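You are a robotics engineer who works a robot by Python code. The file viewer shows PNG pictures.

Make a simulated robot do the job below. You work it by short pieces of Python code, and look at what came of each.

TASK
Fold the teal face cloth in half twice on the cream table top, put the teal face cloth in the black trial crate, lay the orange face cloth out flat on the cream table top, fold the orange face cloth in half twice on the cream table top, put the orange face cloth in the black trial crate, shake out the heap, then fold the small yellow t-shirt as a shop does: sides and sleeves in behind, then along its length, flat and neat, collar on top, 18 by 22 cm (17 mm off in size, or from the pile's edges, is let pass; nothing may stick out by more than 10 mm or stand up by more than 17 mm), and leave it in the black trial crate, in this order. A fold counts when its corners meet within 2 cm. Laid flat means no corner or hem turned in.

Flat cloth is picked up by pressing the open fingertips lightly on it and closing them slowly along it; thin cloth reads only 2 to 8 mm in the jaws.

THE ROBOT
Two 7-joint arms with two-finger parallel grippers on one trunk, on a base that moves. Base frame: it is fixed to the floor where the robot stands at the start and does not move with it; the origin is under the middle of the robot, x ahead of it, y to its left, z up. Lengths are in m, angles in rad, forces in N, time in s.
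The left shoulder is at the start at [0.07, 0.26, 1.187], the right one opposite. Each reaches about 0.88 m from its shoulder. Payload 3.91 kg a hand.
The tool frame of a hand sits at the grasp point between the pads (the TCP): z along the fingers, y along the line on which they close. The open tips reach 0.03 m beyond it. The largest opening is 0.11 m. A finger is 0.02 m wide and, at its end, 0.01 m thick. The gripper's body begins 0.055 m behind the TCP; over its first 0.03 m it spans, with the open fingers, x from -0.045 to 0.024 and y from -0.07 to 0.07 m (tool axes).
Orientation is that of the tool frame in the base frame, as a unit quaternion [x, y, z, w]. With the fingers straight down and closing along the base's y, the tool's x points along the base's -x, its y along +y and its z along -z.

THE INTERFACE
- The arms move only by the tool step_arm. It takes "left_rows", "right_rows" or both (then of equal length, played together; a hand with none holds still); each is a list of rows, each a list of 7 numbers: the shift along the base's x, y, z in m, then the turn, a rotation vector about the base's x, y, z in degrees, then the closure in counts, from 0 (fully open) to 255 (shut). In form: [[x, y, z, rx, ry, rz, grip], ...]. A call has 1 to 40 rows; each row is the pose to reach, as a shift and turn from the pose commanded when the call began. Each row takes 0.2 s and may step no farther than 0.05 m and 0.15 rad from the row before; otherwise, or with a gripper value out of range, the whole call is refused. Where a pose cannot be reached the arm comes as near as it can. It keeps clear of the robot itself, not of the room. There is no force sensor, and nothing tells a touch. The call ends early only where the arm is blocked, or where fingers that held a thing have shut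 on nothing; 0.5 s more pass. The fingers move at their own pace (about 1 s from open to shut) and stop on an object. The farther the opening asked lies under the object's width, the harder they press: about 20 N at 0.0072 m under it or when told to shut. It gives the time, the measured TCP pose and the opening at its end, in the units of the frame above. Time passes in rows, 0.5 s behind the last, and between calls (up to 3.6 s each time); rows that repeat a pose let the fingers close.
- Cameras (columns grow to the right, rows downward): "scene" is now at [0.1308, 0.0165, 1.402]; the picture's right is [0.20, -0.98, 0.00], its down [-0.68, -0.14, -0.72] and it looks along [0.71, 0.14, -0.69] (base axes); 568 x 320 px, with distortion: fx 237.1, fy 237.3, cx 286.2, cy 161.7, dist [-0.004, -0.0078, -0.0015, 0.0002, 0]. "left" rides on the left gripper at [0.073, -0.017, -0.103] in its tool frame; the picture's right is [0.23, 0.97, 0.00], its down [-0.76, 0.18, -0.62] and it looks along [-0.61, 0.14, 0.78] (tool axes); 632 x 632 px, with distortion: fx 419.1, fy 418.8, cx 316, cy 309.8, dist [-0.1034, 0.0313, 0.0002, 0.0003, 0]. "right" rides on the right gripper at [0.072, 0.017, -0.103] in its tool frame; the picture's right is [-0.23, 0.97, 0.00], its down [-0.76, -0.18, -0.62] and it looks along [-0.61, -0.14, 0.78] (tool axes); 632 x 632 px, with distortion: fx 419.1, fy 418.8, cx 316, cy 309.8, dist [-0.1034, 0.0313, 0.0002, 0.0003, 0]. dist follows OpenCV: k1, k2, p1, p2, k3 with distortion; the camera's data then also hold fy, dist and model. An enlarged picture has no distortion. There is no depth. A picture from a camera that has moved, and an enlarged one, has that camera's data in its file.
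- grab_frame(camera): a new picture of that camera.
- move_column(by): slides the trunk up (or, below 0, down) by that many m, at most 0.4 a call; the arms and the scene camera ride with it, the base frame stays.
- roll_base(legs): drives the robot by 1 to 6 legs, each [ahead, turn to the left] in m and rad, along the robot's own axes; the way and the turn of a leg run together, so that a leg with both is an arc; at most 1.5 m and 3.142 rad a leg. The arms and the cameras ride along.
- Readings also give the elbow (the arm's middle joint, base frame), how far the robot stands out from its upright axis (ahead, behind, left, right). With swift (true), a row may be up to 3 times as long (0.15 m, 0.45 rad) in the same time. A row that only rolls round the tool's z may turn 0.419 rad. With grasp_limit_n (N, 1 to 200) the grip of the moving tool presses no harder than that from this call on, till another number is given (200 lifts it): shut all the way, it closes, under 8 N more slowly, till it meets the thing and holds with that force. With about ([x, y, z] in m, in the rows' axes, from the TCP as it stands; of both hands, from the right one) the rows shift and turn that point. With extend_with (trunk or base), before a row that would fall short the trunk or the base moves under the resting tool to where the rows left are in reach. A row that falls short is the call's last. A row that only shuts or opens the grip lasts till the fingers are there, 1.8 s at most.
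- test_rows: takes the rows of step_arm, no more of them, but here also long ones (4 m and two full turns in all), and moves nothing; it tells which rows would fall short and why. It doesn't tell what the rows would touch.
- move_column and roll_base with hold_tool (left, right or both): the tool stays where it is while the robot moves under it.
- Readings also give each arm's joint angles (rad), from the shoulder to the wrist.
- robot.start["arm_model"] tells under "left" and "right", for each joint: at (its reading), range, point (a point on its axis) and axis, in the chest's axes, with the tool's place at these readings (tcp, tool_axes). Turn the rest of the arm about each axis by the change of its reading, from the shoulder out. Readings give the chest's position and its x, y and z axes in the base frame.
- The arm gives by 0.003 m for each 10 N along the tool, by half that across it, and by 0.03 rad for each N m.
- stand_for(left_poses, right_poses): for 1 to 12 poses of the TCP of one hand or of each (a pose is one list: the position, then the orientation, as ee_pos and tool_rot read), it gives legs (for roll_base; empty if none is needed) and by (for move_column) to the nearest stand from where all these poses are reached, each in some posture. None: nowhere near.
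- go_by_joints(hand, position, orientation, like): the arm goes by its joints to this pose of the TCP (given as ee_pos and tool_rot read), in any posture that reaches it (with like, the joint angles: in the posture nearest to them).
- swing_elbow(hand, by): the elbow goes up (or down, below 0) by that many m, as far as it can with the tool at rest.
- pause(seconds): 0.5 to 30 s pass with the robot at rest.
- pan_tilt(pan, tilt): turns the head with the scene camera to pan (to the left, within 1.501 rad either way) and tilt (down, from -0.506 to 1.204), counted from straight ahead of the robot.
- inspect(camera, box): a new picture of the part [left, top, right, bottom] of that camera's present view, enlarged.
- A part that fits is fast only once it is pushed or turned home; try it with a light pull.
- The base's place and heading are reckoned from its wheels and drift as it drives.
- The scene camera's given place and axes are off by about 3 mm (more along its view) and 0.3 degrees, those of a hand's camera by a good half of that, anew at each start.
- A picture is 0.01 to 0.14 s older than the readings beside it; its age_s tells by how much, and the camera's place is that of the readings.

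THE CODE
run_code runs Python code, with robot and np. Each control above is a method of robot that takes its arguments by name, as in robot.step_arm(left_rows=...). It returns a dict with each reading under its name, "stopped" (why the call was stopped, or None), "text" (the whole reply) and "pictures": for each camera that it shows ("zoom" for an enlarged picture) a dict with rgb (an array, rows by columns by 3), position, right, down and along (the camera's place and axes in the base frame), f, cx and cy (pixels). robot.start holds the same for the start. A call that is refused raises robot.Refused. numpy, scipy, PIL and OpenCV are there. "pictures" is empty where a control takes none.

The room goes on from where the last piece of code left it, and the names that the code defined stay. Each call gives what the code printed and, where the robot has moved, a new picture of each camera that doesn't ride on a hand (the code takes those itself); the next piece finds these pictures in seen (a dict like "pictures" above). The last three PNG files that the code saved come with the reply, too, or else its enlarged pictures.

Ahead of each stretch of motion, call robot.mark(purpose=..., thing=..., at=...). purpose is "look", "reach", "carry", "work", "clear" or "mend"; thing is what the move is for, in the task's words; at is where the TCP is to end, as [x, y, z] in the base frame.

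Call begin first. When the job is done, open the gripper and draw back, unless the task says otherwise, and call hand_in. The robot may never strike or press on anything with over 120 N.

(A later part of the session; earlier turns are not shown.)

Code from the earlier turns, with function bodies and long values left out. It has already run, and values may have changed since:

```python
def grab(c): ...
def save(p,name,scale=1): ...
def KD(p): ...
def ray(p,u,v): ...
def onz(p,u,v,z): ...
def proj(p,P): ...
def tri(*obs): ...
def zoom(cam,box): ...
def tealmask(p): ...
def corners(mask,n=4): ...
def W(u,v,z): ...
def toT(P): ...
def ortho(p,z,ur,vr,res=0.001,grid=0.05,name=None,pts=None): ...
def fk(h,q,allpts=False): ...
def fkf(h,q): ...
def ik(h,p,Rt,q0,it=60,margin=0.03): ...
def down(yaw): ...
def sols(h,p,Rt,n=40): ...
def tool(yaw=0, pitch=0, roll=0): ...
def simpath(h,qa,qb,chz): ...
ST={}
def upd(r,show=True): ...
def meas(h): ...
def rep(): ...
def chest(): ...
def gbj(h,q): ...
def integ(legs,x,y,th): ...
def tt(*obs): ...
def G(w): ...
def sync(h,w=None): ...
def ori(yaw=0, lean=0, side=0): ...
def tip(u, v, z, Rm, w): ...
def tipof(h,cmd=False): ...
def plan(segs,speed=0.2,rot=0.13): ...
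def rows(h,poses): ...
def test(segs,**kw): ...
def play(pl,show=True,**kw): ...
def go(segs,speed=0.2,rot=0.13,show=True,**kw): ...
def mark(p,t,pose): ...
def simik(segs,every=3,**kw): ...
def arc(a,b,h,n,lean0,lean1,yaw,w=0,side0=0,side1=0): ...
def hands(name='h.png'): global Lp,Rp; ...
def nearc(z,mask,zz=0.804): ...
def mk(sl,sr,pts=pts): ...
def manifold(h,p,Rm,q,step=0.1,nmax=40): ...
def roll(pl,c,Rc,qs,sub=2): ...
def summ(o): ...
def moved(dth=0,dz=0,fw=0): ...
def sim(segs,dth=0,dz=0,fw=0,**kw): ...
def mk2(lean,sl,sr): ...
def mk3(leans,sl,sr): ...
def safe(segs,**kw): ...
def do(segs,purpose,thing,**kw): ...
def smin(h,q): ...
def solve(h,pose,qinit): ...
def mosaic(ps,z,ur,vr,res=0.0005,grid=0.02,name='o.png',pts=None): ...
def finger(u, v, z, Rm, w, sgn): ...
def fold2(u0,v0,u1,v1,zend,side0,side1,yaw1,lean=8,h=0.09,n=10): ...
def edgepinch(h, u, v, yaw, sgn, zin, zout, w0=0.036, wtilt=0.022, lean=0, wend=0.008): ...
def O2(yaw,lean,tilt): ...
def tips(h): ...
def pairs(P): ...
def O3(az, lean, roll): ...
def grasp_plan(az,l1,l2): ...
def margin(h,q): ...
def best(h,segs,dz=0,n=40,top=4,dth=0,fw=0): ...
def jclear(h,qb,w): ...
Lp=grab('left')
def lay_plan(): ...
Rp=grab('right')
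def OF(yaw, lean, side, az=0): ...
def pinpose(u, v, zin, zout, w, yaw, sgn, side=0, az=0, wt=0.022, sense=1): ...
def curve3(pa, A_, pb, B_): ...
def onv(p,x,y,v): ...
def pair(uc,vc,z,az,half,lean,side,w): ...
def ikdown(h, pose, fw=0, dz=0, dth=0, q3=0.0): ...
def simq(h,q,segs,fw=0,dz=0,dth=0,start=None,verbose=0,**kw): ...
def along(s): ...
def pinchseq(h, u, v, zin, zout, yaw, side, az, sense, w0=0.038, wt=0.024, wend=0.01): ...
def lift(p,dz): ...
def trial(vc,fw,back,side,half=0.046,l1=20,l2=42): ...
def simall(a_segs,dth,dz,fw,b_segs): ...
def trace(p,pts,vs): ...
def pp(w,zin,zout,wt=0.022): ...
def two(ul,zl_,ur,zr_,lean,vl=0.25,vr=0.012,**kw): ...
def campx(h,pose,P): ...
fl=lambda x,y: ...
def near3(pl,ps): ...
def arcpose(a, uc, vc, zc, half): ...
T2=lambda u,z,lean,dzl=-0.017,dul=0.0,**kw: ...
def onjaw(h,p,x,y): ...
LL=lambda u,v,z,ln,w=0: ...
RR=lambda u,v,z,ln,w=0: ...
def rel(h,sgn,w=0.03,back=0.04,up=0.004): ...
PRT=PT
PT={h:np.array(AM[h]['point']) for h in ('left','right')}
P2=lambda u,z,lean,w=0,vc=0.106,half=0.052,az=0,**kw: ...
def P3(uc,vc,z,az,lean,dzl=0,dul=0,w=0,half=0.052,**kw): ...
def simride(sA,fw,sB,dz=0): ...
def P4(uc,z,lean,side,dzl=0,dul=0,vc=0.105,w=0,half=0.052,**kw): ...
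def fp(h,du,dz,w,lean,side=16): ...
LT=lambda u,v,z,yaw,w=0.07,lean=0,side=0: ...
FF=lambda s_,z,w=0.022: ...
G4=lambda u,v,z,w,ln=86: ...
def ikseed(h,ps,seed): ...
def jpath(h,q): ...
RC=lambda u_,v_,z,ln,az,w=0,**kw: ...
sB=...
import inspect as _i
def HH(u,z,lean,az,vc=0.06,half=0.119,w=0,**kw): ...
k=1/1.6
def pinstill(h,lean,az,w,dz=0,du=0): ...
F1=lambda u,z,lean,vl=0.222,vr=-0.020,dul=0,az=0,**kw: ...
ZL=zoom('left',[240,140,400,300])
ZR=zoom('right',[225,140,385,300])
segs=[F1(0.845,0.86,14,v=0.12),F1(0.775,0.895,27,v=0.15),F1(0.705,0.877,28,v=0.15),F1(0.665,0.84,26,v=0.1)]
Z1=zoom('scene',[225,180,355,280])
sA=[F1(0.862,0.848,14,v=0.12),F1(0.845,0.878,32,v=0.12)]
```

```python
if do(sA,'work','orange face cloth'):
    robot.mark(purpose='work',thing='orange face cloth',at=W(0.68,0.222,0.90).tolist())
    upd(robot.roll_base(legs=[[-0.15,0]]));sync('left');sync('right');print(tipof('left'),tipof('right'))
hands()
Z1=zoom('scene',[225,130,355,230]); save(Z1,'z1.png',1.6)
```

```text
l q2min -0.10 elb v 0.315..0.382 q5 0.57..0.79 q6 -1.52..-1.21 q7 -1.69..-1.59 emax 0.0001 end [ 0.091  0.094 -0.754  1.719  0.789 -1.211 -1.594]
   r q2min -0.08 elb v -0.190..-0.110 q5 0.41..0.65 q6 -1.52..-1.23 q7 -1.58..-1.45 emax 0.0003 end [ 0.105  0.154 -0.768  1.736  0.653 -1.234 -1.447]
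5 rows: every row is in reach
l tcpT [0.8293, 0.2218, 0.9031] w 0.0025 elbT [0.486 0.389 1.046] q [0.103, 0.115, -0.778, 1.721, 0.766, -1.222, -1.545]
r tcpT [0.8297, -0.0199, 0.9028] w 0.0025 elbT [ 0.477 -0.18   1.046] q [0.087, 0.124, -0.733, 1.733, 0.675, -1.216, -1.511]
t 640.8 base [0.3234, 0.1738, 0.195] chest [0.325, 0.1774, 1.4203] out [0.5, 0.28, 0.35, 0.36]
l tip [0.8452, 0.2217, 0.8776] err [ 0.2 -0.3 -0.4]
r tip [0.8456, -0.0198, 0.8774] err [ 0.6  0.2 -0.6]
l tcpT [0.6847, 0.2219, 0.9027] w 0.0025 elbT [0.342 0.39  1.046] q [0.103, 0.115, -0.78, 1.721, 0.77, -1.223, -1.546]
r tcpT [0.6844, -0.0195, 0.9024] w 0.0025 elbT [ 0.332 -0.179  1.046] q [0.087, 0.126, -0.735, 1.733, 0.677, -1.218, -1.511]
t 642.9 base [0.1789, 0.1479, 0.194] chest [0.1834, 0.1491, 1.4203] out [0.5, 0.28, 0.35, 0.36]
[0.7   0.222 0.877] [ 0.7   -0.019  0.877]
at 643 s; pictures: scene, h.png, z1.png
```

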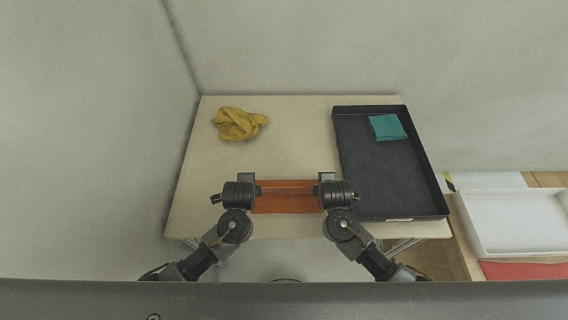

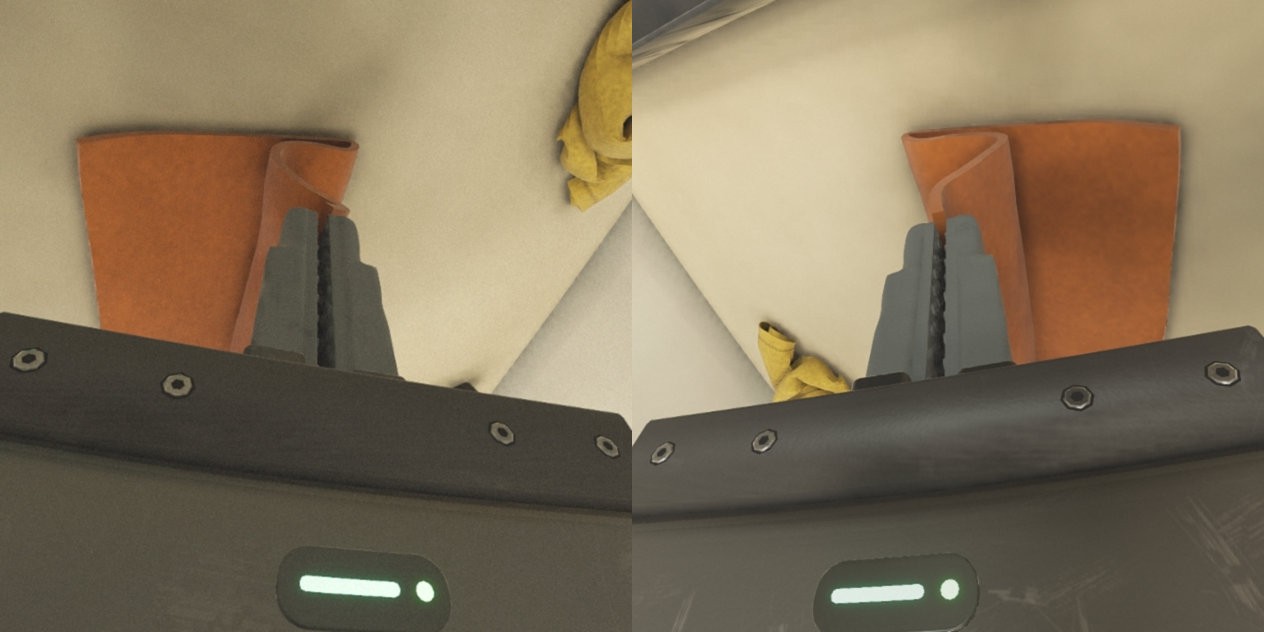

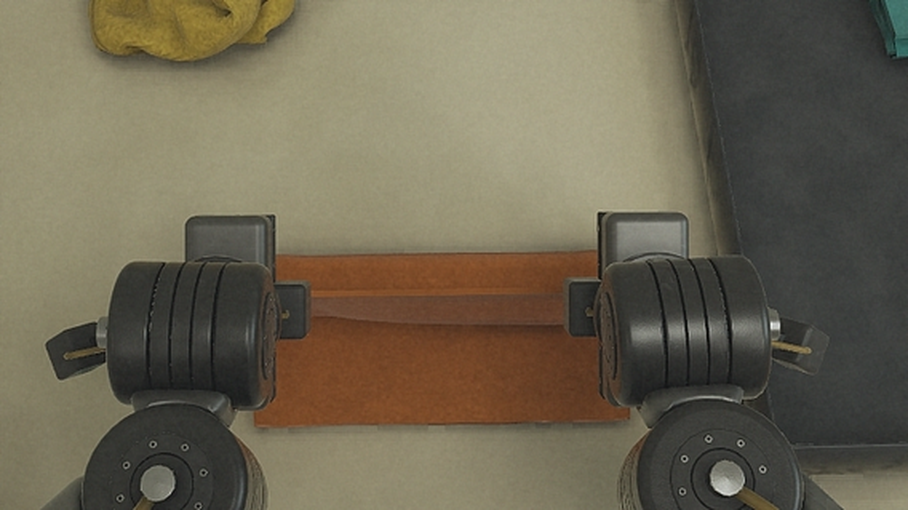

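```python
NLh=toT(onz(Lp,78,141,0.804));NRh=toT(onz(Rp,1180-632,126,0.804));print(NLh,NRh)
print('scene',toT(onz(Z1,254*k,427*k,0.804)),toT(onz(Z1,630*k,420*k,0.804)))
print('fold',toT(onz(Lp,358,146,0.808)),toT(onz(Rp,902-632,136,0.808)),toT(onz(Z1,300*k,255*k,0.81)),toT(onz(Z1,580*k,250*k,0.81)))
ZL=zoom('left',[240,100,400,260]);ZR=zoom('right',[235,100,395,260]);save(np.hstack([ZL['rgb'],ZR['rgb']]),'zz.png')
```

```text
[0.633 0.231 0.804] [ 0.637 -0.033  0.804]
scene [0.631 0.231 0.804] [ 0.633 -0.033  0.804]
fold [0.767 0.233 0.808] [ 0.769 -0.035  0.808] [0.764 0.204 0.81 ] [ 0.765 -0.007  0.81 ]
at 643 s; pictures: zz.png
```

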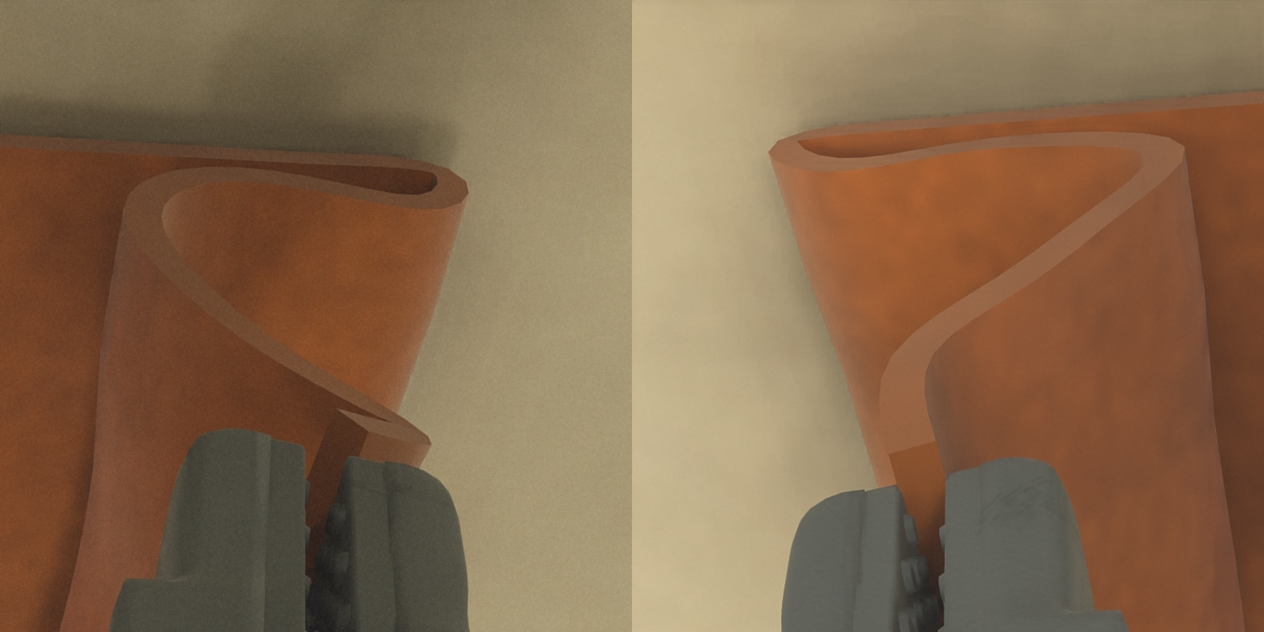

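```python
segs=[F1(0.672,0.846,44,vl=0.223,vr=-0.018,dul=-0.002,v=0.12),F1(0.645,0.818,50,vl=0.223,vr=-0.017,dul=-0.004,v=0.08)]
do(segs,'work','orange face cloth')
ZL=zoom('left',[200,60,440,300]);ZR=zoom('right',[195,60,435,300]);save(np.hstack([ZL['rgb'],ZR['rgb']]),'zz.png')
Z1=zoom('scene',[235,160,345,230]); save(Z1,'z1.png',1.6)
```

```text
l q2min 0.13 elb v 0.395..0.407 q5 0.77..0.80 q6 -1.10..-0.59 q7 -1.52..-1.38 emax 0.0000 end [-0.108  0.165 -0.899  1.577  0.801 -0.586 -1.376]
   r q2min 0.14 elb v -0.194..-0.184 q5 0.69..0.75 q6 -1.09..-0.58 q7 -1.49..-1.37 emax 0.0000 end [-0.109  0.173 -0.865  1.582  0.747 -0.584 -1.375]
6 rows: every row is in reach
l tcpT [0.617, 0.2229, 0.8376] w 0.0022 elbT [0.26  0.409 1.043] q [-0.108, 0.169, -0.902, 1.58, 0.798, -0.585, -1.368]
r tcpT [0.6209, -0.0172, 0.8376] w 0.0025 elbT [ 0.254 -0.194  1.044] q [-0.11, 0.175, -0.867, 1.583, 0.747, -0.585, -1.372]
t 644.6 base [0.179, 0.1479, 0.194] chest [0.182, 0.1488, 1.4203] out [0.44, 0.28, 0.38, 0.38]
l tip [0.64, 0.2228, 0.8184] err [-1.  -0.2  0.4]
r tip [0.6439, -0.0172, 0.8184] err [-1.1 -0.2  0.4]
at 645 s; pictures: scene, zz.png, z1.png
```

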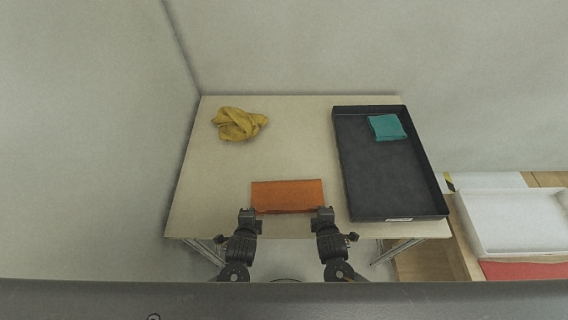

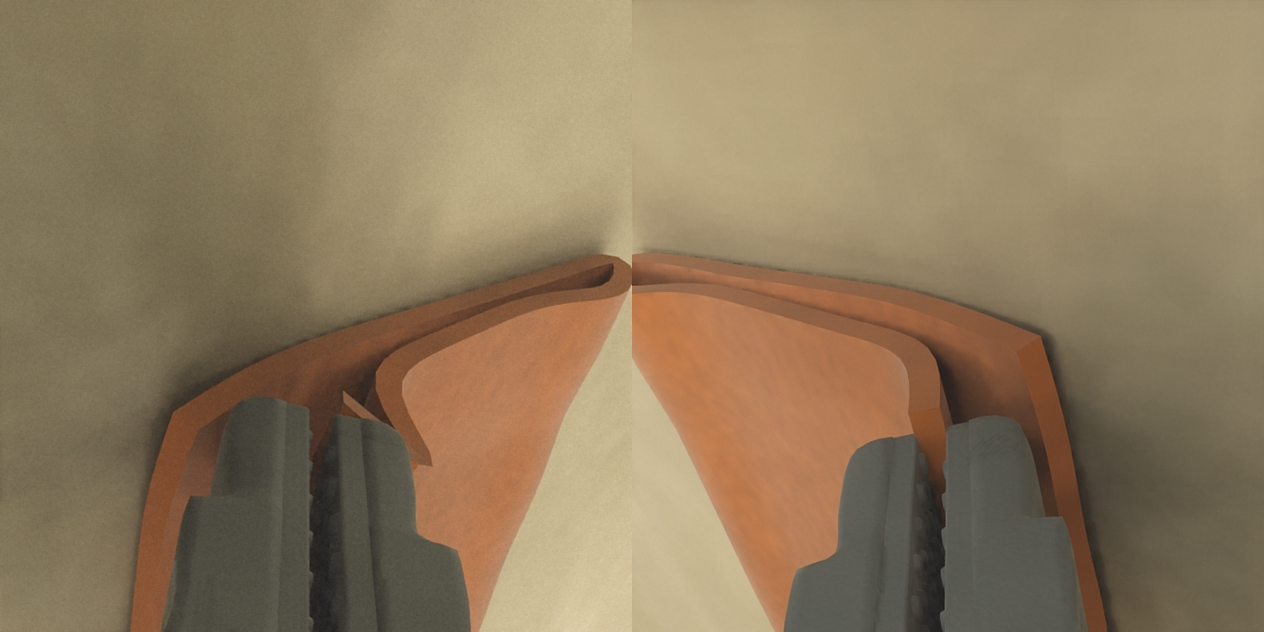

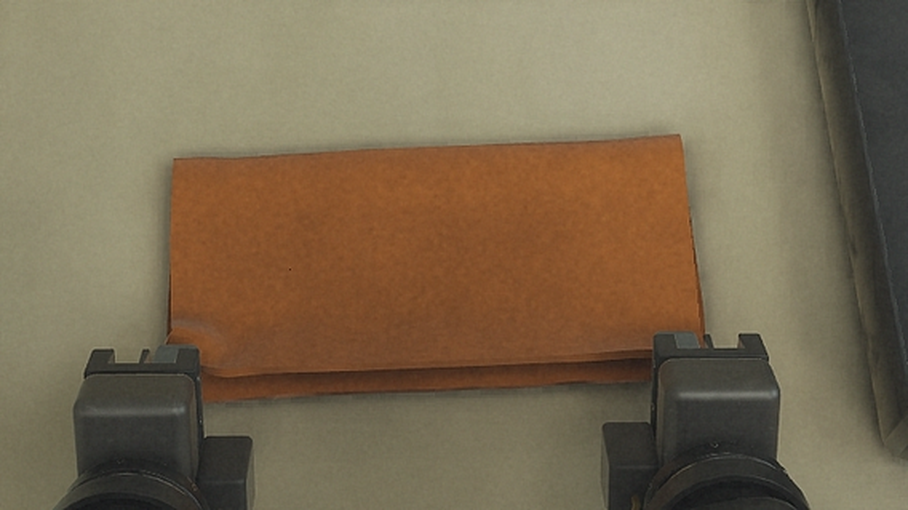

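```python
print('lowL',toT(onz(ZL,197,430,0.8045)),toT(onz(ZL,173,412,0.801)),'lowR',toT(onz(ZR,1017-632,348,0.8045)),toT(onz(ZR,1042-632,336,0.801)))
print('fold',toT(onz(Z1,173*k,159*k,0.81)),toT(onz(Z1,680*k,135*k,0.81)))
print('low edge',toT(onz(Z1,210*k,402*k,0.804)),toT(onz(Z1,640*k,382*k,0.804)))
print('top edge',toT(onz(Z1,230*k,375*k,0.82)),toT(onz(Z1,430*k,367*k,0.82)),toT(onz(Z1,640*k,355*k,0.82)))
ZL2=zoom('left',[290,170,400,280]);save(ZL2,'zz.png',1.3)
Z2=zoom('scene',[243,196,273,216]); save(Z2,'z1.png',1.6)
```

```text
lowL [0.631 0.227 0.804] [0.629 0.229 0.801] lowR [ 0.641 -0.032  0.804] [ 0.64  -0.033  0.801]
fold [0.756 0.236 0.81 ] [ 0.767 -0.032  0.81 ]
low edge [0.625 0.21  0.804] [ 0.632 -0.001  0.804]
top edge [0.632 0.199 0.82 ] [0.635 0.102 0.82 ] [0.64 0.   0.82]
at 645 s; pictures: zz.png, z1.png
```

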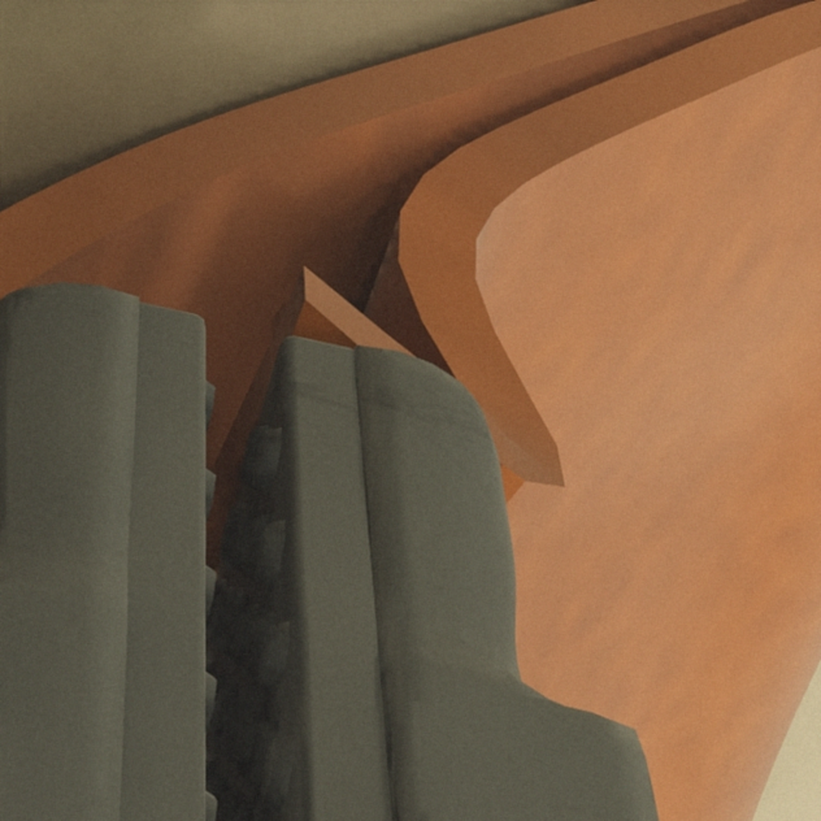

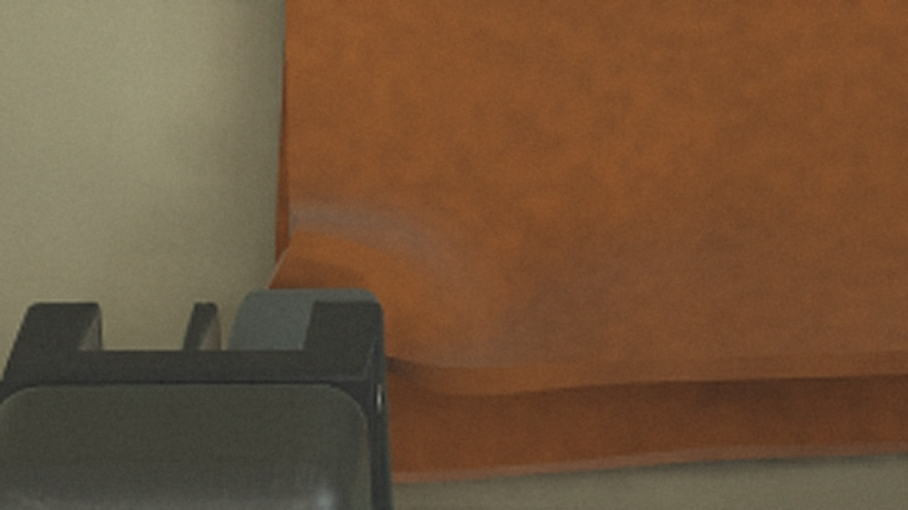

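```python
la,lb=rel('left',-1,0.015,0.035,0.012);ra,rb=rel('right',1,0.015,0.035,0.012)
lb[2]=rb[2]=0.02
do([dict(L=la,R=ra,n=2),dict(L=lb,R=rb,v=0.08)],'clear','orange face cloth')
ZL=zoom('left',[220,60,460,300]);ZR=zoom('right',[175,60,415,300]);save(np.hstack([ZL['rgb'],ZR['rgb']]),'zz.png')
Z1=zoom('scene',[235,160,345,230]); save(Z1,'z1.png',1.6)
```

```text
l q2min 0.17 elb v 0.407..0.413 q5 0.80..0.89 q6 -0.60..-0.59 q7 -1.46..-1.38 emax 0.0002 end [-0.171  0.183 -0.932  1.684  0.888 -0.594 -1.458]
   r q2min 0.17 elb v -0.200..-0.194 q5 0.75..0.83 q6 -0.60..-0.59 q7 -1.45..-1.38 emax 0.0002 end [-0.174  0.192 -0.896  1.691  0.83  -0.596 -1.454]
5 rows: every row is in reach
l tcpT [0.5862, 0.2233, 0.8547] w 0.0195 elbT [0.234 0.414 1.046] q [-0.176, 0.187, -0.929, 1.693, 0.881, -0.595, -1.459]
r tcpT [0.5901, -0.0172, 0.8545] w 0.0198 elbT [ 0.228 -0.2    1.047] q [-0.178, 0.192, -0.894, 1.698, 0.831, -0.599, -1.457]
t 646.2 base [0.179, 0.1479, 0.194] chest [0.1824, 0.1488, 1.4203] out [0.42, 0.28, 0.38, 0.38]
l tip [0.6091, 0.2231, 0.8354] err [-0.8  0.1  0.8]
r tip [0.6131, -0.0172, 0.8352] err [-0.8 -0.2  0.6]
at 646 s; pictures: scene, zz.png, z1.png
```

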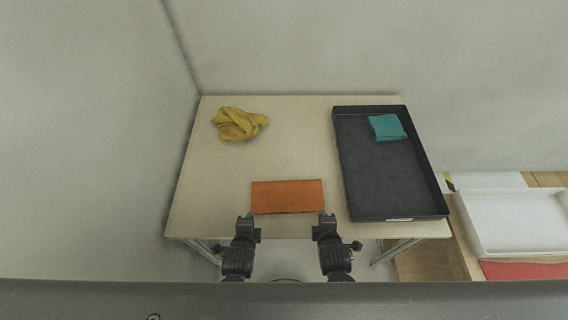

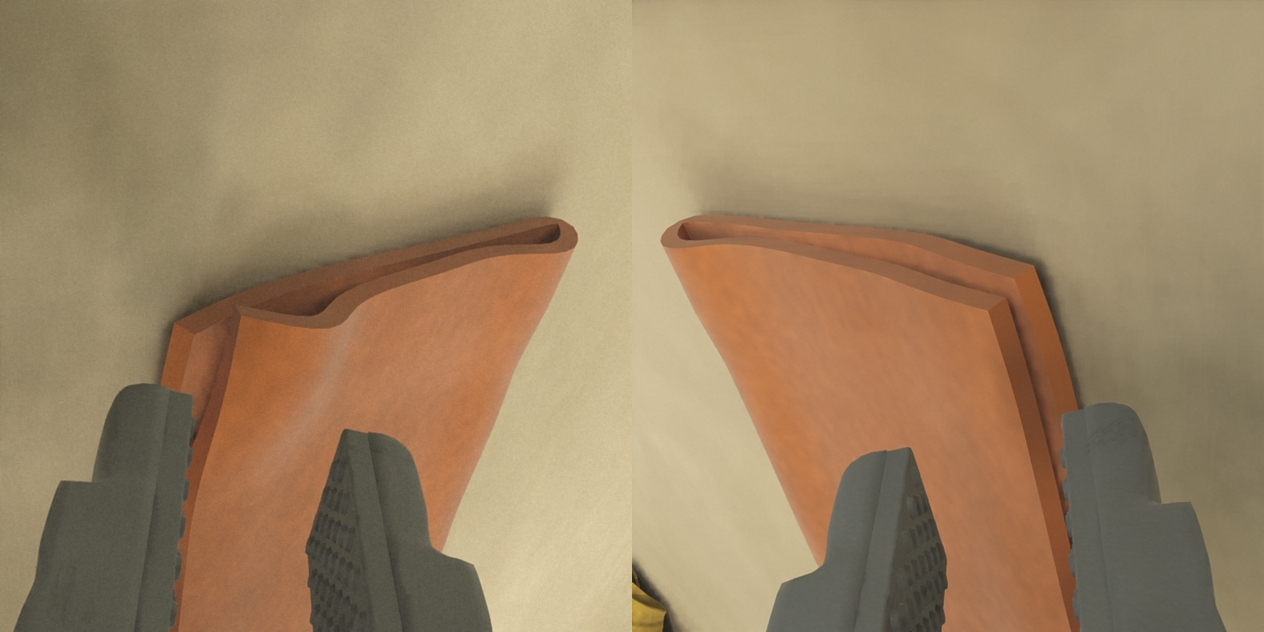

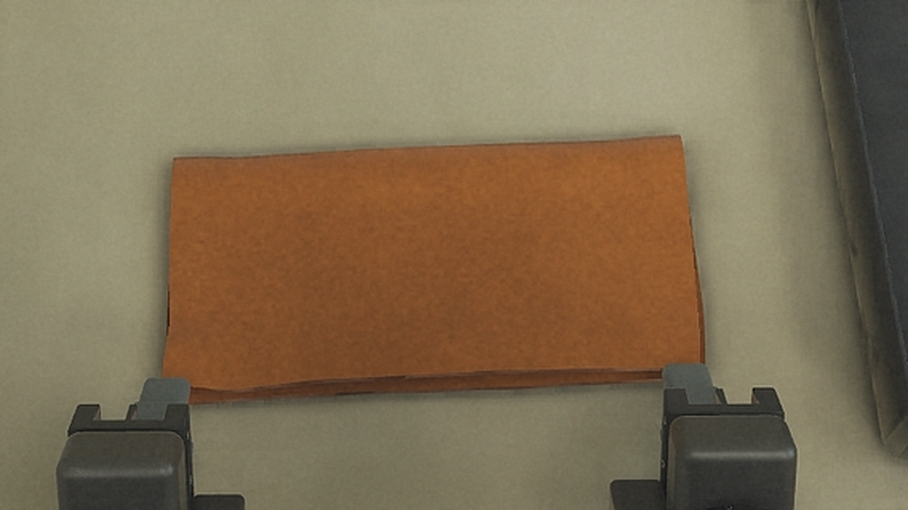

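```python
print('L low',toT(onz(ZL,193,335,0.8042)),'top',toT(onz(ZL,241,317,0.808)))
print('R low',toT(onz(ZR,1014-632,279,0.8042)),'top',toT(onz(ZR,989-632,310,0.809)))
print('fold',toT(onz(Z1,173*k,158*k,0.81)),toT(onz(Z1,681*k,136*k,0.81)), toT(onz(ZL,577,240,0.807)),toT(onz(ZR,661-632,240,0.807)))
print('low edge',toT(onz(Z1,210*k,402*k,0.804)),toT(onz(Z1,430*k,391*k,0.804)),toT(onz(Z1,640*k,382*k,0.804)))
print('top edge',toT(onz(Z1,220*k,390*k,0.808)),toT(onz(Z1,430*k,375*k,0.809)),toT(onz(Z1,640*k,369*k,0.809)))
```

```text
L low [0.628 0.23  0.804] top [0.635 0.233 0.808]
R low [ 0.643 -0.031  0.804] top [ 0.645 -0.028  0.809]
fold [0.756 0.236 0.81 ] [ 0.766 -0.033  0.81 ] [0.77  0.233 0.807] [ 0.787 -0.026  0.807]
low edge [0.625 0.21  0.804] [0.629 0.103 0.804] [ 0.633 -0.001  0.804]
top edge [0.629 0.205 0.808] [0.635 0.102 0.809] [ 0.637 -0.001  0.809]
at 646 s; pictures: none, as the robot has not moved
```

```python
cu,cv=0.698,0.101
Lpre=tip(0.49,0.20,0.84,OF(-90,66,-4,0),0.035)
sA=[dict(R=tip(0.65,0.02,0.85,OF(90,30,0,0),0.05),L=tip(0.56,0.222,0.85,OF(-90,56,0,0),0.03)),dict(R=tip(cu-0.004,cv-0.005,0.825,OF(90,3,0,0),0.07),L=Lpre),dict(R=PT(cu,cv,0.8058,90,0),v=0.05)]
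sB=[dict(R=PT(cu,cv,0.8058,45,0)),dict(R=PT(cu-0.003,cv+0.002,0.8058,10,0)),dict(R=PT(cu-0.02,0.105,0.8058,-7,0))]
sim(sA);sim(sA+sB)
print(toT(chest()[0]))
```

```text
Traceback (most recent call last):
  File "code357", line 3, in <module>
    sA=[dict(R=tip(0.65,0.02,0.85,OF(90,30,0,0),0.05),L=tip(0.56,0.222,0.85,OF(-90,56,0,0),0.03)),dict(R=tip(cu-0.004,cv-0.005,0.825,OF(90,3,0,0),0.07),L=Lpre),dict(R=PT(cu,cv,0.8058,90,0),v=0.05)]
                                                                                                                                                                       ~~^^^^^^^^^^^^^^^^^^^
TypeError: 'dict' object is not callable
at 646 s; pictures: none, as the robot has not moved
```

```python
sA=[dict(R=tip(0.65,0.02,0.85,OF(90,30,0,0),0.05),L=tip(0.56,0.222,0.85,OF(-90,56,0,0),0.03)),dict(R=tip(cu-0.004,cv-0.005,0.825,OF(90,3,0,0),0.07),L=Lpre),dict(R=PRT(cu,cv,0.8058,90,0),v=0.05)]
sB=[dict(R=PRT(cu,cv,0.8058,45,0)),dict(R=PRT(cu-0.003,cv+0.002,0.8058,10,0)),dict(R=PRT(cu-0.02,0.105,0.8058,-7,0))]
sim(sA);sim(sA+sB)
print(toT(chest()[0]))
```

```text
l q2min 0.19 elb v 0.415..0.421 q5 0.93..1.03 q6 -0.53..-0.01 q7 -1.50..-1.36 emax 0.0000 end [-0.395  0.198 -1.093  1.566  1.029 -0.009 -1.364]
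   r q2min -0.34 elb v -0.183..-0.014 q5 0.66..0.92 q6 -1.46..-0.78 q7 -1.70..-1.53 emax 0.0002 end [ 0.38  -0.34  -0.463  0.933  0.661 -1.388 -1.676]
   l q2min 0.19 elb v 0.415..0.421 q5 0.93..1.03 q6 -0.53..-0.01 q7 -1.50..-1.36 emax 0.0000 end [-0.395  0.198 -1.093  1.566  1.029 -0.009 -1.364]
   r q2min -0.37 elb v -0.183..-0.003 q5 0.66..0.92 q6 -1.46..-0.78 q7 -1.70..-0.16 emax 0.0002 end [ 0.34  -0.371 -0.474  0.962  0.861 -1.369 -0.164]
[0.209 0.109 1.42 ]
at 646 s; pictures: none, as the robot has not moved
```

```python
if do(sA,'reach','orange face cloth'):
    do([dict(R=PRT(cu,cv,0.8058,45,0)),dict(R=PRT(cu-0.003,cv+0.002,0.8058,10,0)),dict(R=PRT(cu-0.012,0.104,0.8058,-3,0))],'work','orange face cloth')
hands()
Z1=zoom('scene',[225,145,355,250]); save(Z1,'z1.png',1.6)
```

```text
l q2min 0.19 elb v 0.415..0.421 q5 0.93..1.03 q6 -0.53..-0.01 q7 -1.50..-1.36 emax 0.0000 end [-0.395  0.198 -1.093  1.566  1.029 -0.009 -1.364]
   r q2min -0.34 elb v -0.183..-0.014 q5 0.66..0.92 q6 -1.46..-0.78 q7 -1.70..-1.53 emax 0.0002 end [ 0.38  -0.34  -0.463  0.933  0.661 -1.388 -1.676]
10 rows: every row is in reach
l tcpT [0.4615, 0.202, 0.8528] w 0.0335 elbT [0.148 0.417 1.069] q [-0.401, 0.195, -1.084, 1.567, 1.023, -0.002, -1.368]
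r tcpT [0.6972, 0.1016, 0.838] w 0.0698 elbT [ 0.456 -0.072  1.096] q [0.431, -0.176, -0.51, 0.995, -0.473, -1.433, -0.578]
t 650.1 base [0.179, 0.1479, 0.194] chest [0.1816, 0.1487, 1.4207] out [0.54, 0.28, 0.38, 0.33]
l tip [0.4889, 0.1999, 0.8407] err [-1.1 -0.1  0.7]
r tip [0.6974, 0.1016, 0.808] err [-0.6  0.6  2.2]
   r q2min -0.26 elb v -0.070..-0.041 q5 -0.42..0.33 q6 -1.46..-1.43 q7 -0.52..0.30 emax 0.0003 end [ 0.339 -0.258 -0.537  1.047  0.335 -1.463  0.299]
14 rows: every row is in reach
l tcpT [0.4614, 0.2021, 0.8528] w 0.0335 elbT [0.148 0.417 1.069] q [-0.401, 0.195, -1.086, 1.567, 1.023, -0.002, -1.368]
r tcpT [0.6856, 0.1046, 0.8378] w 0.0698 elbT [ 0.452 -0.075  1.094] q [0.419, -0.169, -0.513, 1.016, -0.571, -1.442, 1.141]
t 653.3 base [0.179, 0.1479, 0.194] chest [0.1817, 0.1489, 1.4209] out [0.53, 0.28, 0.38, 0.33]
r tip [0.6855, 0.1047, 0.8078] err [-0.5  0.7  2. ]
at 653 s; pictures: scene, h.png, z1.png
```

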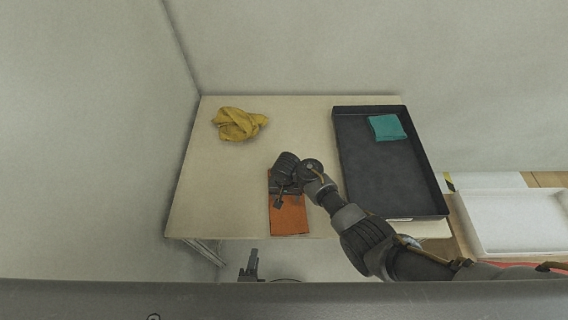

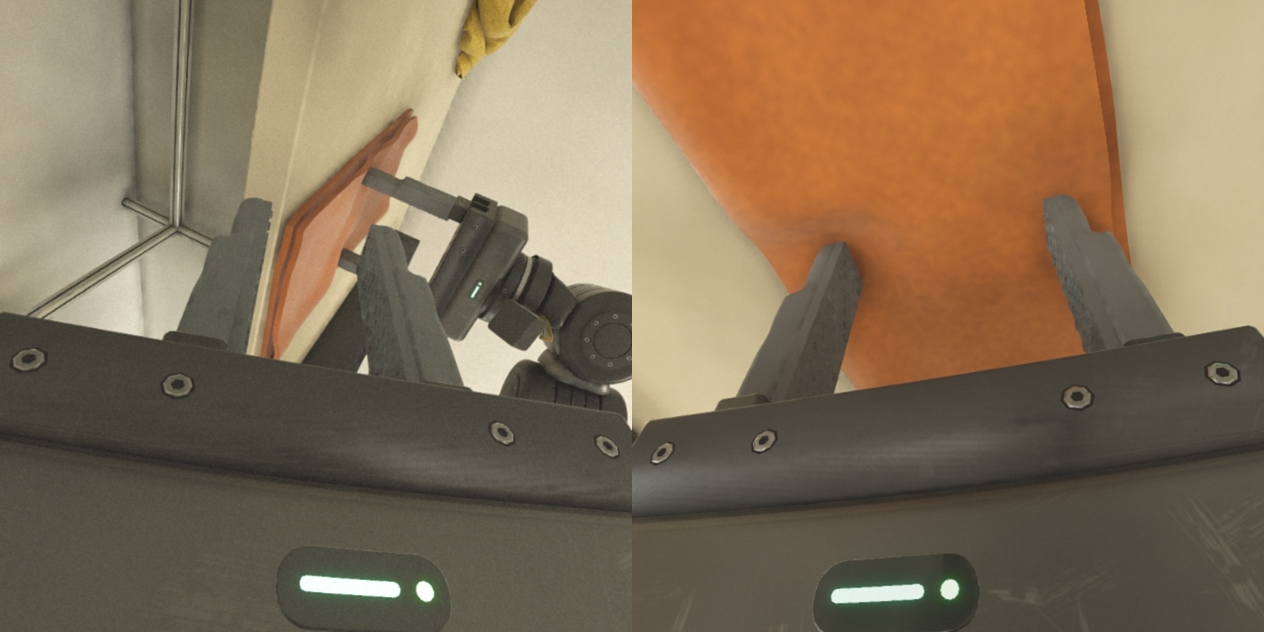

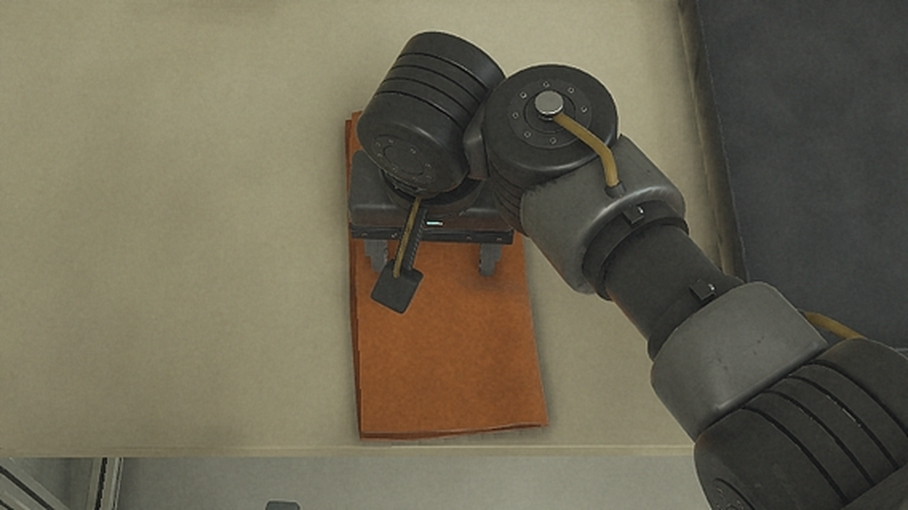

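```python
for nm,px,z in [('nearL',(360,438),0.804),('nearR',(549,425),0.807),('farL',(345,121),0.804),('midR',(524,240),0.807),('edgeL',(200,446),0.8003),('edgeR',(650,446),0.8003)]:
    print(nm,toT(onz(Z1,px[0]*k,px[1]*k,z)).round(4))
```

```text
nearL [0.553 0.159 0.804]
nearR [0.56  0.026 0.807]
farL [0.812 0.177 0.804]
midR [0.702 0.036 0.807]
edgeL [0.55  0.271 0.8  ]
edgeR [ 0.547 -0.045  0.8  ]
at 653 s; pictures: none, as the robot has not moved
```

```python
def G2(u,z,lean,w,vc=0.105,half=0.052,side=8,dul=0,dzl=0,shut=False,**kw):
    L_=finger(u+dul,vc+half,z+dzl,OF(-90,lean,-side,0),w,-1);R_=finger(u,vc-half,z,OF(90,lean,side,0),w,1)
    if shut: L_[2]=R_[2]=0
    return dict(L=L_,R=R_,**kw)
sC=[dict(R=PRT(cu-0.012-0.034,0.108,0.8058,-6.8,0),v=0.08)]
g0=G2(0.50,0.781,84,0.04)
sD=[dict(R=PRT(0.648,0.105,0.835,-6,0),v=0.1),dict(R=tip(0.58,0.06,0.85,OF(45,25,0,0),0.05)),dict(R=tip(0.51,0.04,0.835,OF(90,58,6,0),0.04)),g0]
sim(sC+sD)
print(ikdown('right',g0['R']),ikdown('left',g0['L']))
r=test(sC+sD)
```

```text
l q2min -0.09 elb v 0.310..0.416 q5 1.02..1.07 q6 -0.01..0.63 q7 -1.37..-1.03 emax 0.0003 end [-0.286 -0.092 -0.951  0.816  1.074  0.631 -1.029]
   r q2min -0.32 elb v -0.230..-0.018 q5 -1.44..-0.55 q6 -1.98..-1.46 q7 1.15..2.41 emax 0.0332 end [ 0.309 -0.317 -2.536  0.602 -1.436 -1.977  2.406]
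(array([-0.447, -0.135, -0.454,  1.063,  0.345,  0.8  , -1.592]), array([ 0.14 , -0.086,  1.072])) (array([-0.42 , -0.13 , -0.556,  1.019,  0.528,  0.791, -1.467]), array([0.152, 0.304, 1.07 ]))
25 rows: right hand would fall short: row 23, 24, 25 (row 23: joint 3, 6 at its end (1 is at the shoulder); short by 0.006 m and 0.052 rad; another posture of the arm reaches the last pose; with extend_with the robot looks for a place from which the rows are in reach)
at 653 s; pictures: scene
```

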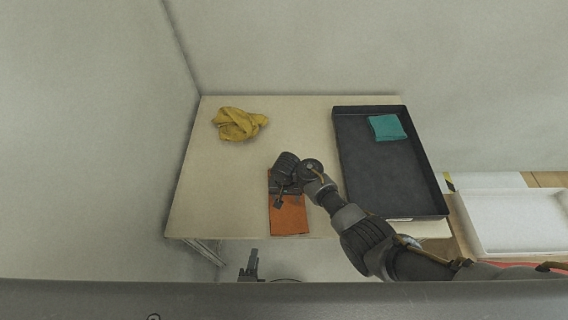

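```python
for azm in (30,45,60):
  for ln in (25,40):
    sD=[dict(R=tip(0.65,0.106,0.822,OF(-7-azm+10,5,0,azm),0.07),v=0.1),dict(R=tip(0.62,0.09,0.835,OF(10,ln,0,azm),0.05)),dict(R=tip(0.55,0.06,0.835,OF(65,55,0,azm*0.6),0.04)),dict(R=tip(0.50,0.045,0.82,OF(90,72,6,0),0.04)),dict(R=g0['R'])]
    print(azm,ln);sim(sC+sD)
```

```text
30 25
   r q2min -0.16 elb v -0.256..-0.077 q5 -0.69..1.44 q6 -1.50..0.28 q7 -1.00..1.22 emax 0.0003 end [-0.146 -0.108 -1.415  0.512  1.436  0.28  -0.642]
30 40
   r q2min -0.16 elb v -0.266..-0.077 q5 -0.65..1.44 q6 -1.50..0.28 q7 -1.00..1.22 emax 0.0073 end [-0.146 -0.108 -1.415  0.512  1.436  0.28  -0.642]
45 25
   r q2min -0.16 elb v -0.280..-0.077 q5 -0.79..1.44 q6 -1.50..0.28 q7 -1.00..1.22 emax 0.0002 end [-0.146 -0.108 -1.415  0.512  1.436  0.28  -0.642]
45 40
   r q2min -0.16 elb v -0.292..-0.077 q5 -0.69..1.44 q6 -1.50..0.28 q7 -1.00..1.22 emax 0.0002 end [-0.146 -0.108 -1.415  0.512  1.436  0.28  -0.642]
60 25
   r q2min -0.16 elb v -0.308..-0.077 q5 -0.92..1.37 q6 -1.50..0.37 q7 -1.09..1.22 emax 0.0002 end [-0.174 -0.089 -1.307  0.603  1.369  0.374 -0.73 ]
60 40
   r q2min -0.16 elb v -0.305..-0.077 q5 -0.76..1.29 q6 -1.50..0.45 q7 -1.14..1.22 emax 0.0002 end [-0.203 -0.077 -1.208  0.678  1.295  0.454 -0.812]
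at 653 s; pictures: none, as the robot has not moved
```

```python
gs=[G2(0.544,0.783,84,0.04,v=0.08),G2(0.5435,0.798,81,0.022),G2(0.542,0.801,78,0.005,shut=True)]
over=[P4(0.553,0.835,62,8),P4(0.585,0.875,44,9),P4(0.645,0.897,24,12),P4(0.71,0.875,7,15),P4(0.745,0.845,-2,16),P4(0.758,0.828,-5,16)]
azm,ln=60,40
sD=[dict(R=tip(0.65,0.106,0.822,OF(-7-azm+10,5,0,azm),0.07),v=0.1),dict(R=tip(0.62,0.09,0.835,OF(10,ln,0,azm),0.05)),dict(R=tip(0.55,0.06,0.835,OF(65,55,0,azm*0.6),0.04)),dict(R=tip(0.50,0.045,0.82,OF(90,72,6,0),0.04)),g0]
sim(sC+sD+gs);sim(sC+sD+gs+over)
for h in ('left','right'):
    q,_=ikdown(h,g0[h[0].upper()]);simq(h,q,[g0]+gs+over)
```

```text
l q2min -0.09 elb v 0.310..0.416 q5 1.00..1.08 q6 -0.01..0.63 q7 -1.37..-1.03 emax 0.0002 end [-0.234  0.01  -1.05   1.043  1.001  0.333 -1.124]
   r q2min -0.16 elb v -0.305..-0.077 q5 -0.76..1.29 q6 -1.50..0.45 q7 -1.14..1.22 emax 0.0003 end [-0.13   0.054 -1.324  0.973  1.195  0.161 -0.956]
   l q2min -0.31 elb v 0.252..0.416 q5 0.19..1.08 q6 -1.56..0.63 q7 -1.65..-1.03 emax 0.0002 end [ 0.496 -0.306  0.075  0.918  0.186 -1.472 -1.644]
   r q2min -0.29 elb v -0.305..-0.046 q5 -0.76..1.29 q6 -1.57..0.45 q7 -1.42..1.22 emax 0.0003 end [ 0.5   -0.275  0.074  0.905 -0.077 -1.472 -1.415]
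   l q2min -0.36 elb v 0.236..0.335 q5 0.49..0.83 q6 -1.55..0.79 q7 -2.03..-1.47 emax 0.0002 end [ 0.543 -0.357  0.115  0.85   0.552 -1.423 -1.997]
   r q2min -0.37 elb v -0.099..-0.019 q5 0.33..0.86 q6 -1.55..0.80 q7 -2.12..-1.59 emax 0.0003 end [ 0.566 -0.368  0.133  0.812  0.602 -1.403 -2.064]
at 653 s; pictures: none, as the robot has not moved
```

```python
g0=G2(0.495,0.783,84,0.04)
sD=[dict(R=tip(0.65,0.106,0.826,OF(-7-azm+10,5,0,azm),0.07),v=0.1),dict(R=tip(0.62,0.09,0.845,OF(10,ln,0,azm),0.05)),dict(R=tip(0.55,0.06,0.855,OF(65,55,0,azm*0.6),0.04)),dict(R=tip(0.495,0.045,0.84,OF(90,72,6,0),0.04),L=tip(0.49,0.18,0.83,OF(-90,74,-6,0),0.04)),g0]
if do(sC,'work','orange face cloth'):
    Z0=zoom('scene',[225,145,355,250])
    do(sD,'reach','orange face cloth')
hands()
Z1=zoom('scene',[235,165,345,265]); save(Z1,'z1.png',1.6)
```

```text
r q2min -0.16 elb v -0.079..-0.077 q5 -0.56..-0.55 q6 -1.50..-1.46 q7 1.17..1.22 emax 0.0002 end [ 0.325 -0.155 -0.54   1.149 -0.55  -1.496  1.215]
3 rows: every row is in reach
l tcpT [0.4615, 0.202, 0.8528] w 0.0335 elbT [0.147 0.417 1.068] q [-0.401, 0.197, -1.086, 1.573, 1.023, -0.003, -1.37]
r tcpT [0.6522, 0.1086, 0.8379] w 0.0698 elbT [ 0.438 -0.083  1.084] q [0.379, -0.143, -0.546, 1.101, -0.819, -1.461, 1.485]
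t 654.8 base [0.179, 0.1479, 0.194] chest [0.1817, 0.1488, 1.4199] out [0.49, 0.28, 0.38, 0.32]
r tip [0.6523, 0.1088, 0.8079] err [0.3 0.8 2.1]
   l q2min -0.08 elb v 0.313..0.416 q5 1.02..1.08 q6 -0.01..0.62 q7 -1.37..-1.04 emax 0.0003 end [-0.299 -0.081 -0.963  0.843  1.078  0.622 -1.039]
   r q2min -0.13 elb v -0.316..-0.089 q5 -1.00..1.39 q6 -1.46..0.34 q7 -1.16..1.44 emax 0.0002 end [-0.178 -0.075 -1.343  0.63   1.388  0.343 -0.737]
26 rows: every row is in reach
l tcpT [0.4664, 0.161, 0.8066] w 0.0394 elbT [0.185 0.313 1.056] q [-0.304, -0.082, -0.956, 0.846, 1.075, 0.634, -1.045]
r tcpT [0.4673, 0.0489, 0.8063] w 0.0418 elbT [ 0.199 -0.099  1.052] q [-0.239, -0.063, -1.143, 0.757, 1.241, 0.506, -0.885]
t 661.1 base [0.1789, 0.1479, 0.194] chest [0.1818, 0.149, 1.4197] out [0.29, 0.28, 0.32, 0.32]
l tip [0.496, 0.1567, 0.8036] err [-1.1 -0.3  0.7]
r tip [0.4968, 0.053, 0.8033] err [-0.3  0.   0.4]
at 661 s; pictures: scene, h.png, z1.png
```

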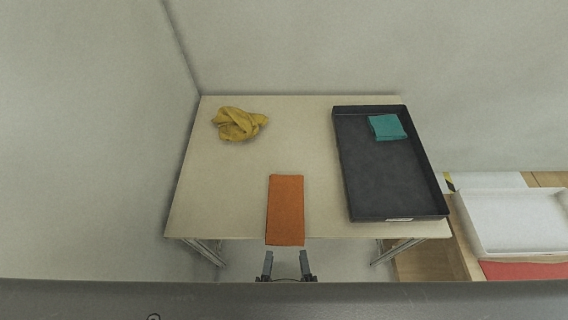

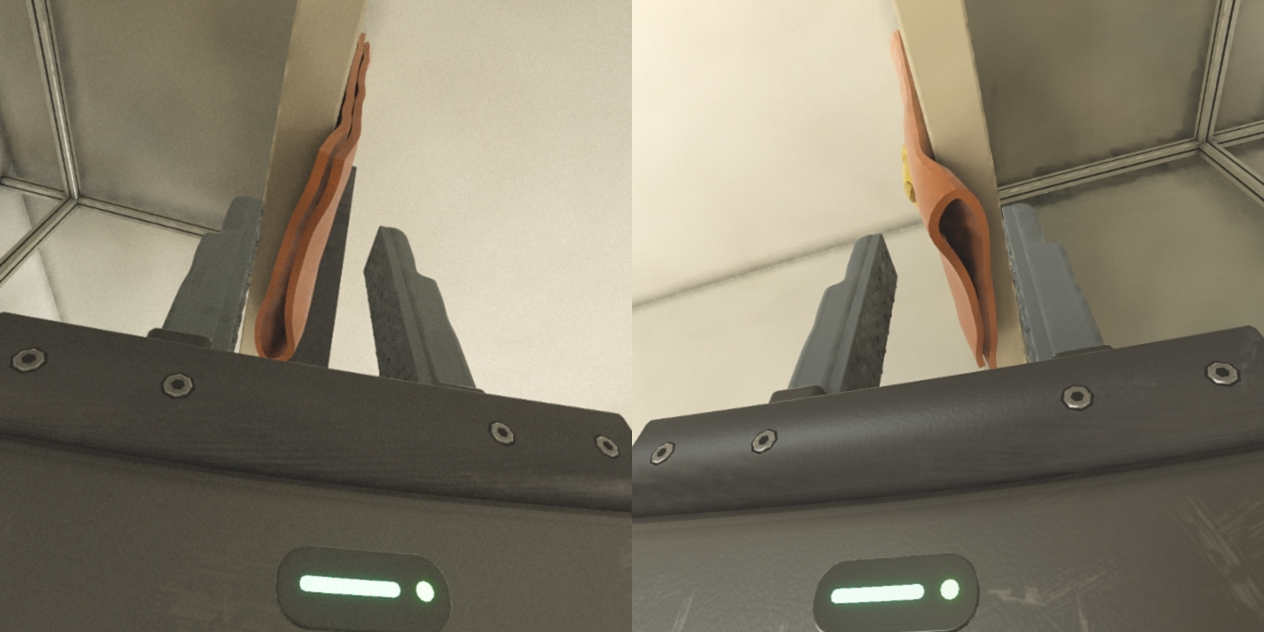

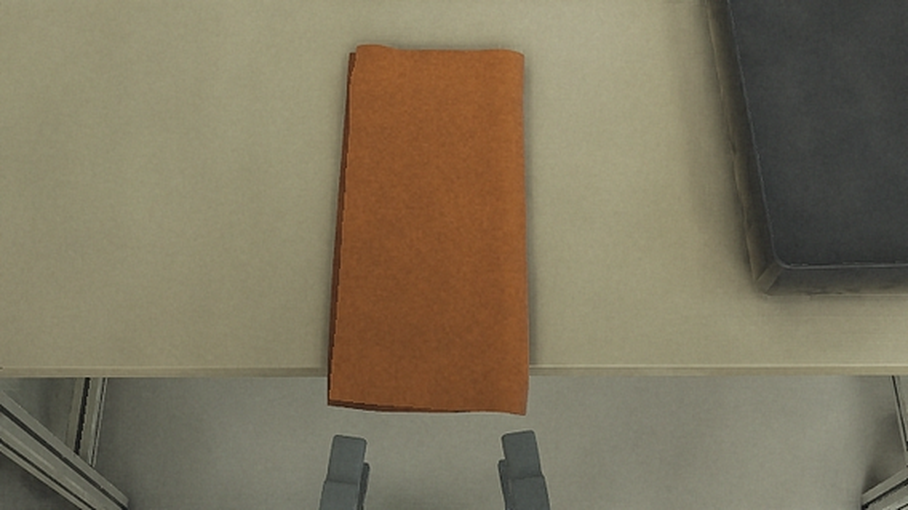

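```python
for nm,px,z in [('nearL low',(327,405),0.80),('nearL top',(332,401),0.805),('nearR',(526,414),0.805),('farL low',(349,53),0.804),('farL top',(358,45),0.809),('farR',(523,53),0.809),('edgeL',(300,366),0.8003),('edgeR',(560,364),0.8003)]:
    print(nm,toT(onz(Z1,px[0]*k,px[1]*k,z)).round(4))
print('cornerL low',tt((Lp,319,152),(Z1,327*k,405*k)),tt((Lp,319,152),(Rp,996-632,368)))
print('fold end',tt((Rp,950-632,192),(Z1,526*k,412*k)),tt((Rp,950-632,192),(Lp,275,360)))
ZL=zoom('left',[220,100,440,380]);ZR=zoom('right',[200,110,420,390]);save(np.hstack([ZL['rgb'],ZR['rgb']]),'zz.png')
```

```text
nearL low [0.523 0.176 0.8  ]
nearL top [0.525 0.173 0.805]
nearR [0.515 0.046 0.805]
farL low [0.786 0.169 0.804]
farL top [0.79  0.162 0.809]
farR [0.782 0.035 0.809]
edgeL [0.549 0.196 0.8  ]
edgeR [0.548 0.022 0.8  ]
cornerL low (array([0.524, 0.177, 0.796]), array([0., 0.])) (array([0.527, 0.176, 0.797]), array([0.001, 0.001]))
fold end (array([0.518, 0.046, 0.798]), array([0., 0.])) (array([0.521, 0.048, 0.799]), array([0.001, 0.001]))
at 661 s; pictures: zz.png
```

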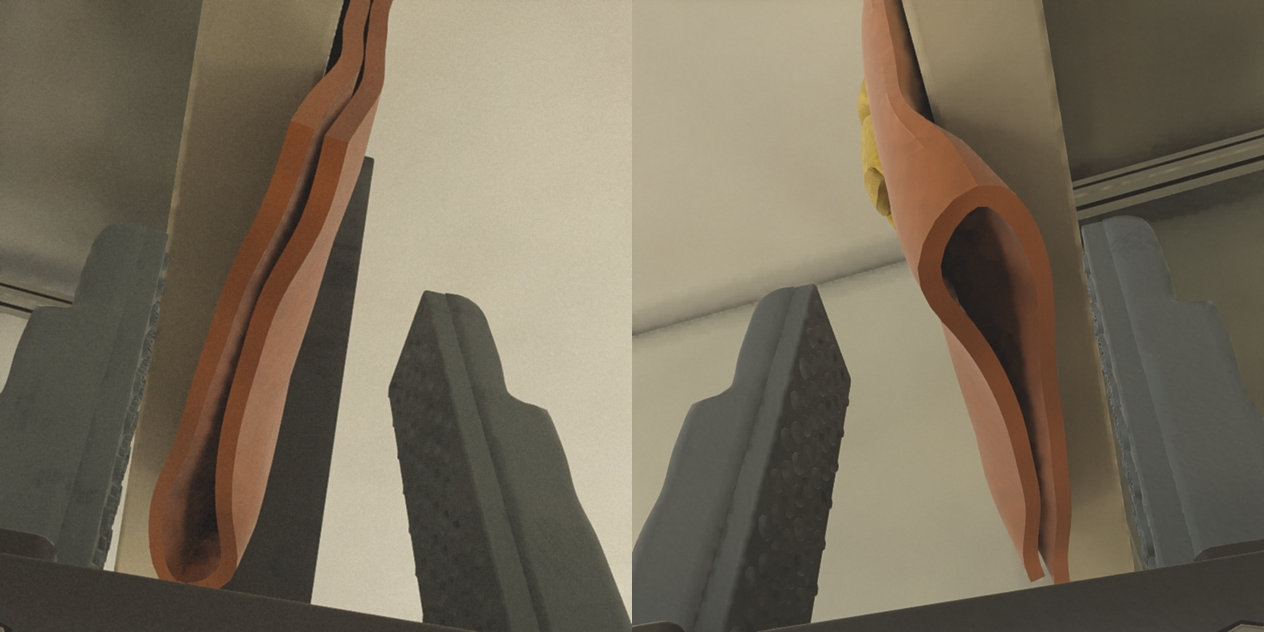

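```python
gs=[G2(0.515,0.782,84,0.04,vc=0.111,dul=0.003,v=0.1),G2(0.540,0.783,84,0.04,vc=0.111,dul=0.004,v=0.08),G2(0.539,0.797,81,0.024,vc=0.111,dul=0.0045,n=2),G2(0.538,0.8005,79,0.006,vc=0.111,dul=0.005,shut=True,n=3)]
do(gs,'reach','orange face cloth')
ZL=zoom('left',[220,100,440,380]);ZR=zoom('right',[200,110,420,390]);save(np.hstack([ZL['rgb'],ZR['rgb']]),'zz.png')
Z1=zoom('scene',[235,165,345,265]); save(Z1,'z1.png',1.6)
```

```text
l q2min -0.07 elb v 0.317..0.348 q5 0.99..1.06 q6 0.37..0.61 q7 -1.12..-1.05 emax 0.0001 end [-0.24   0.014 -1.027  1.041  0.99   0.365 -1.124]
   r q2min -0.07 elb v -0.131..-0.095 q5 1.15..1.22 q6 0.26..0.49 q7 -1.00..-0.90 emax 0.0001 end [-0.17   0.023 -1.228  0.964  1.145  0.257 -1.001]
9 rows: every row is in reach
l tcpT [0.5137, 0.1674, 0.8099] w 0.0056 elbT [0.205 0.347 1.048] q [-0.244, 0.012, -1.019, 1.038, 0.99, 0.38, -1.127]
r tcpT [0.5093, 0.0547, 0.8097] w 0.0074 elbT [ 0.221 -0.131  1.045] q [-0.175, 0.024, -1.22, 0.972, 1.136, 0.267, -1.009]
t 663.5 base [0.179, 0.1479, 0.194] chest [0.1819, 0.1487, 1.4197] out [0.34, 0.28, 0.33, 0.33]
l tip [0.5429, 0.1632, 0.8045] err [-0.7  0.2  1. ]
r tip [0.5385, 0.059, 0.8041] err [-0.1  0.   0.7]
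at 664 s; pictures: scene, zz.png, z1.png
```

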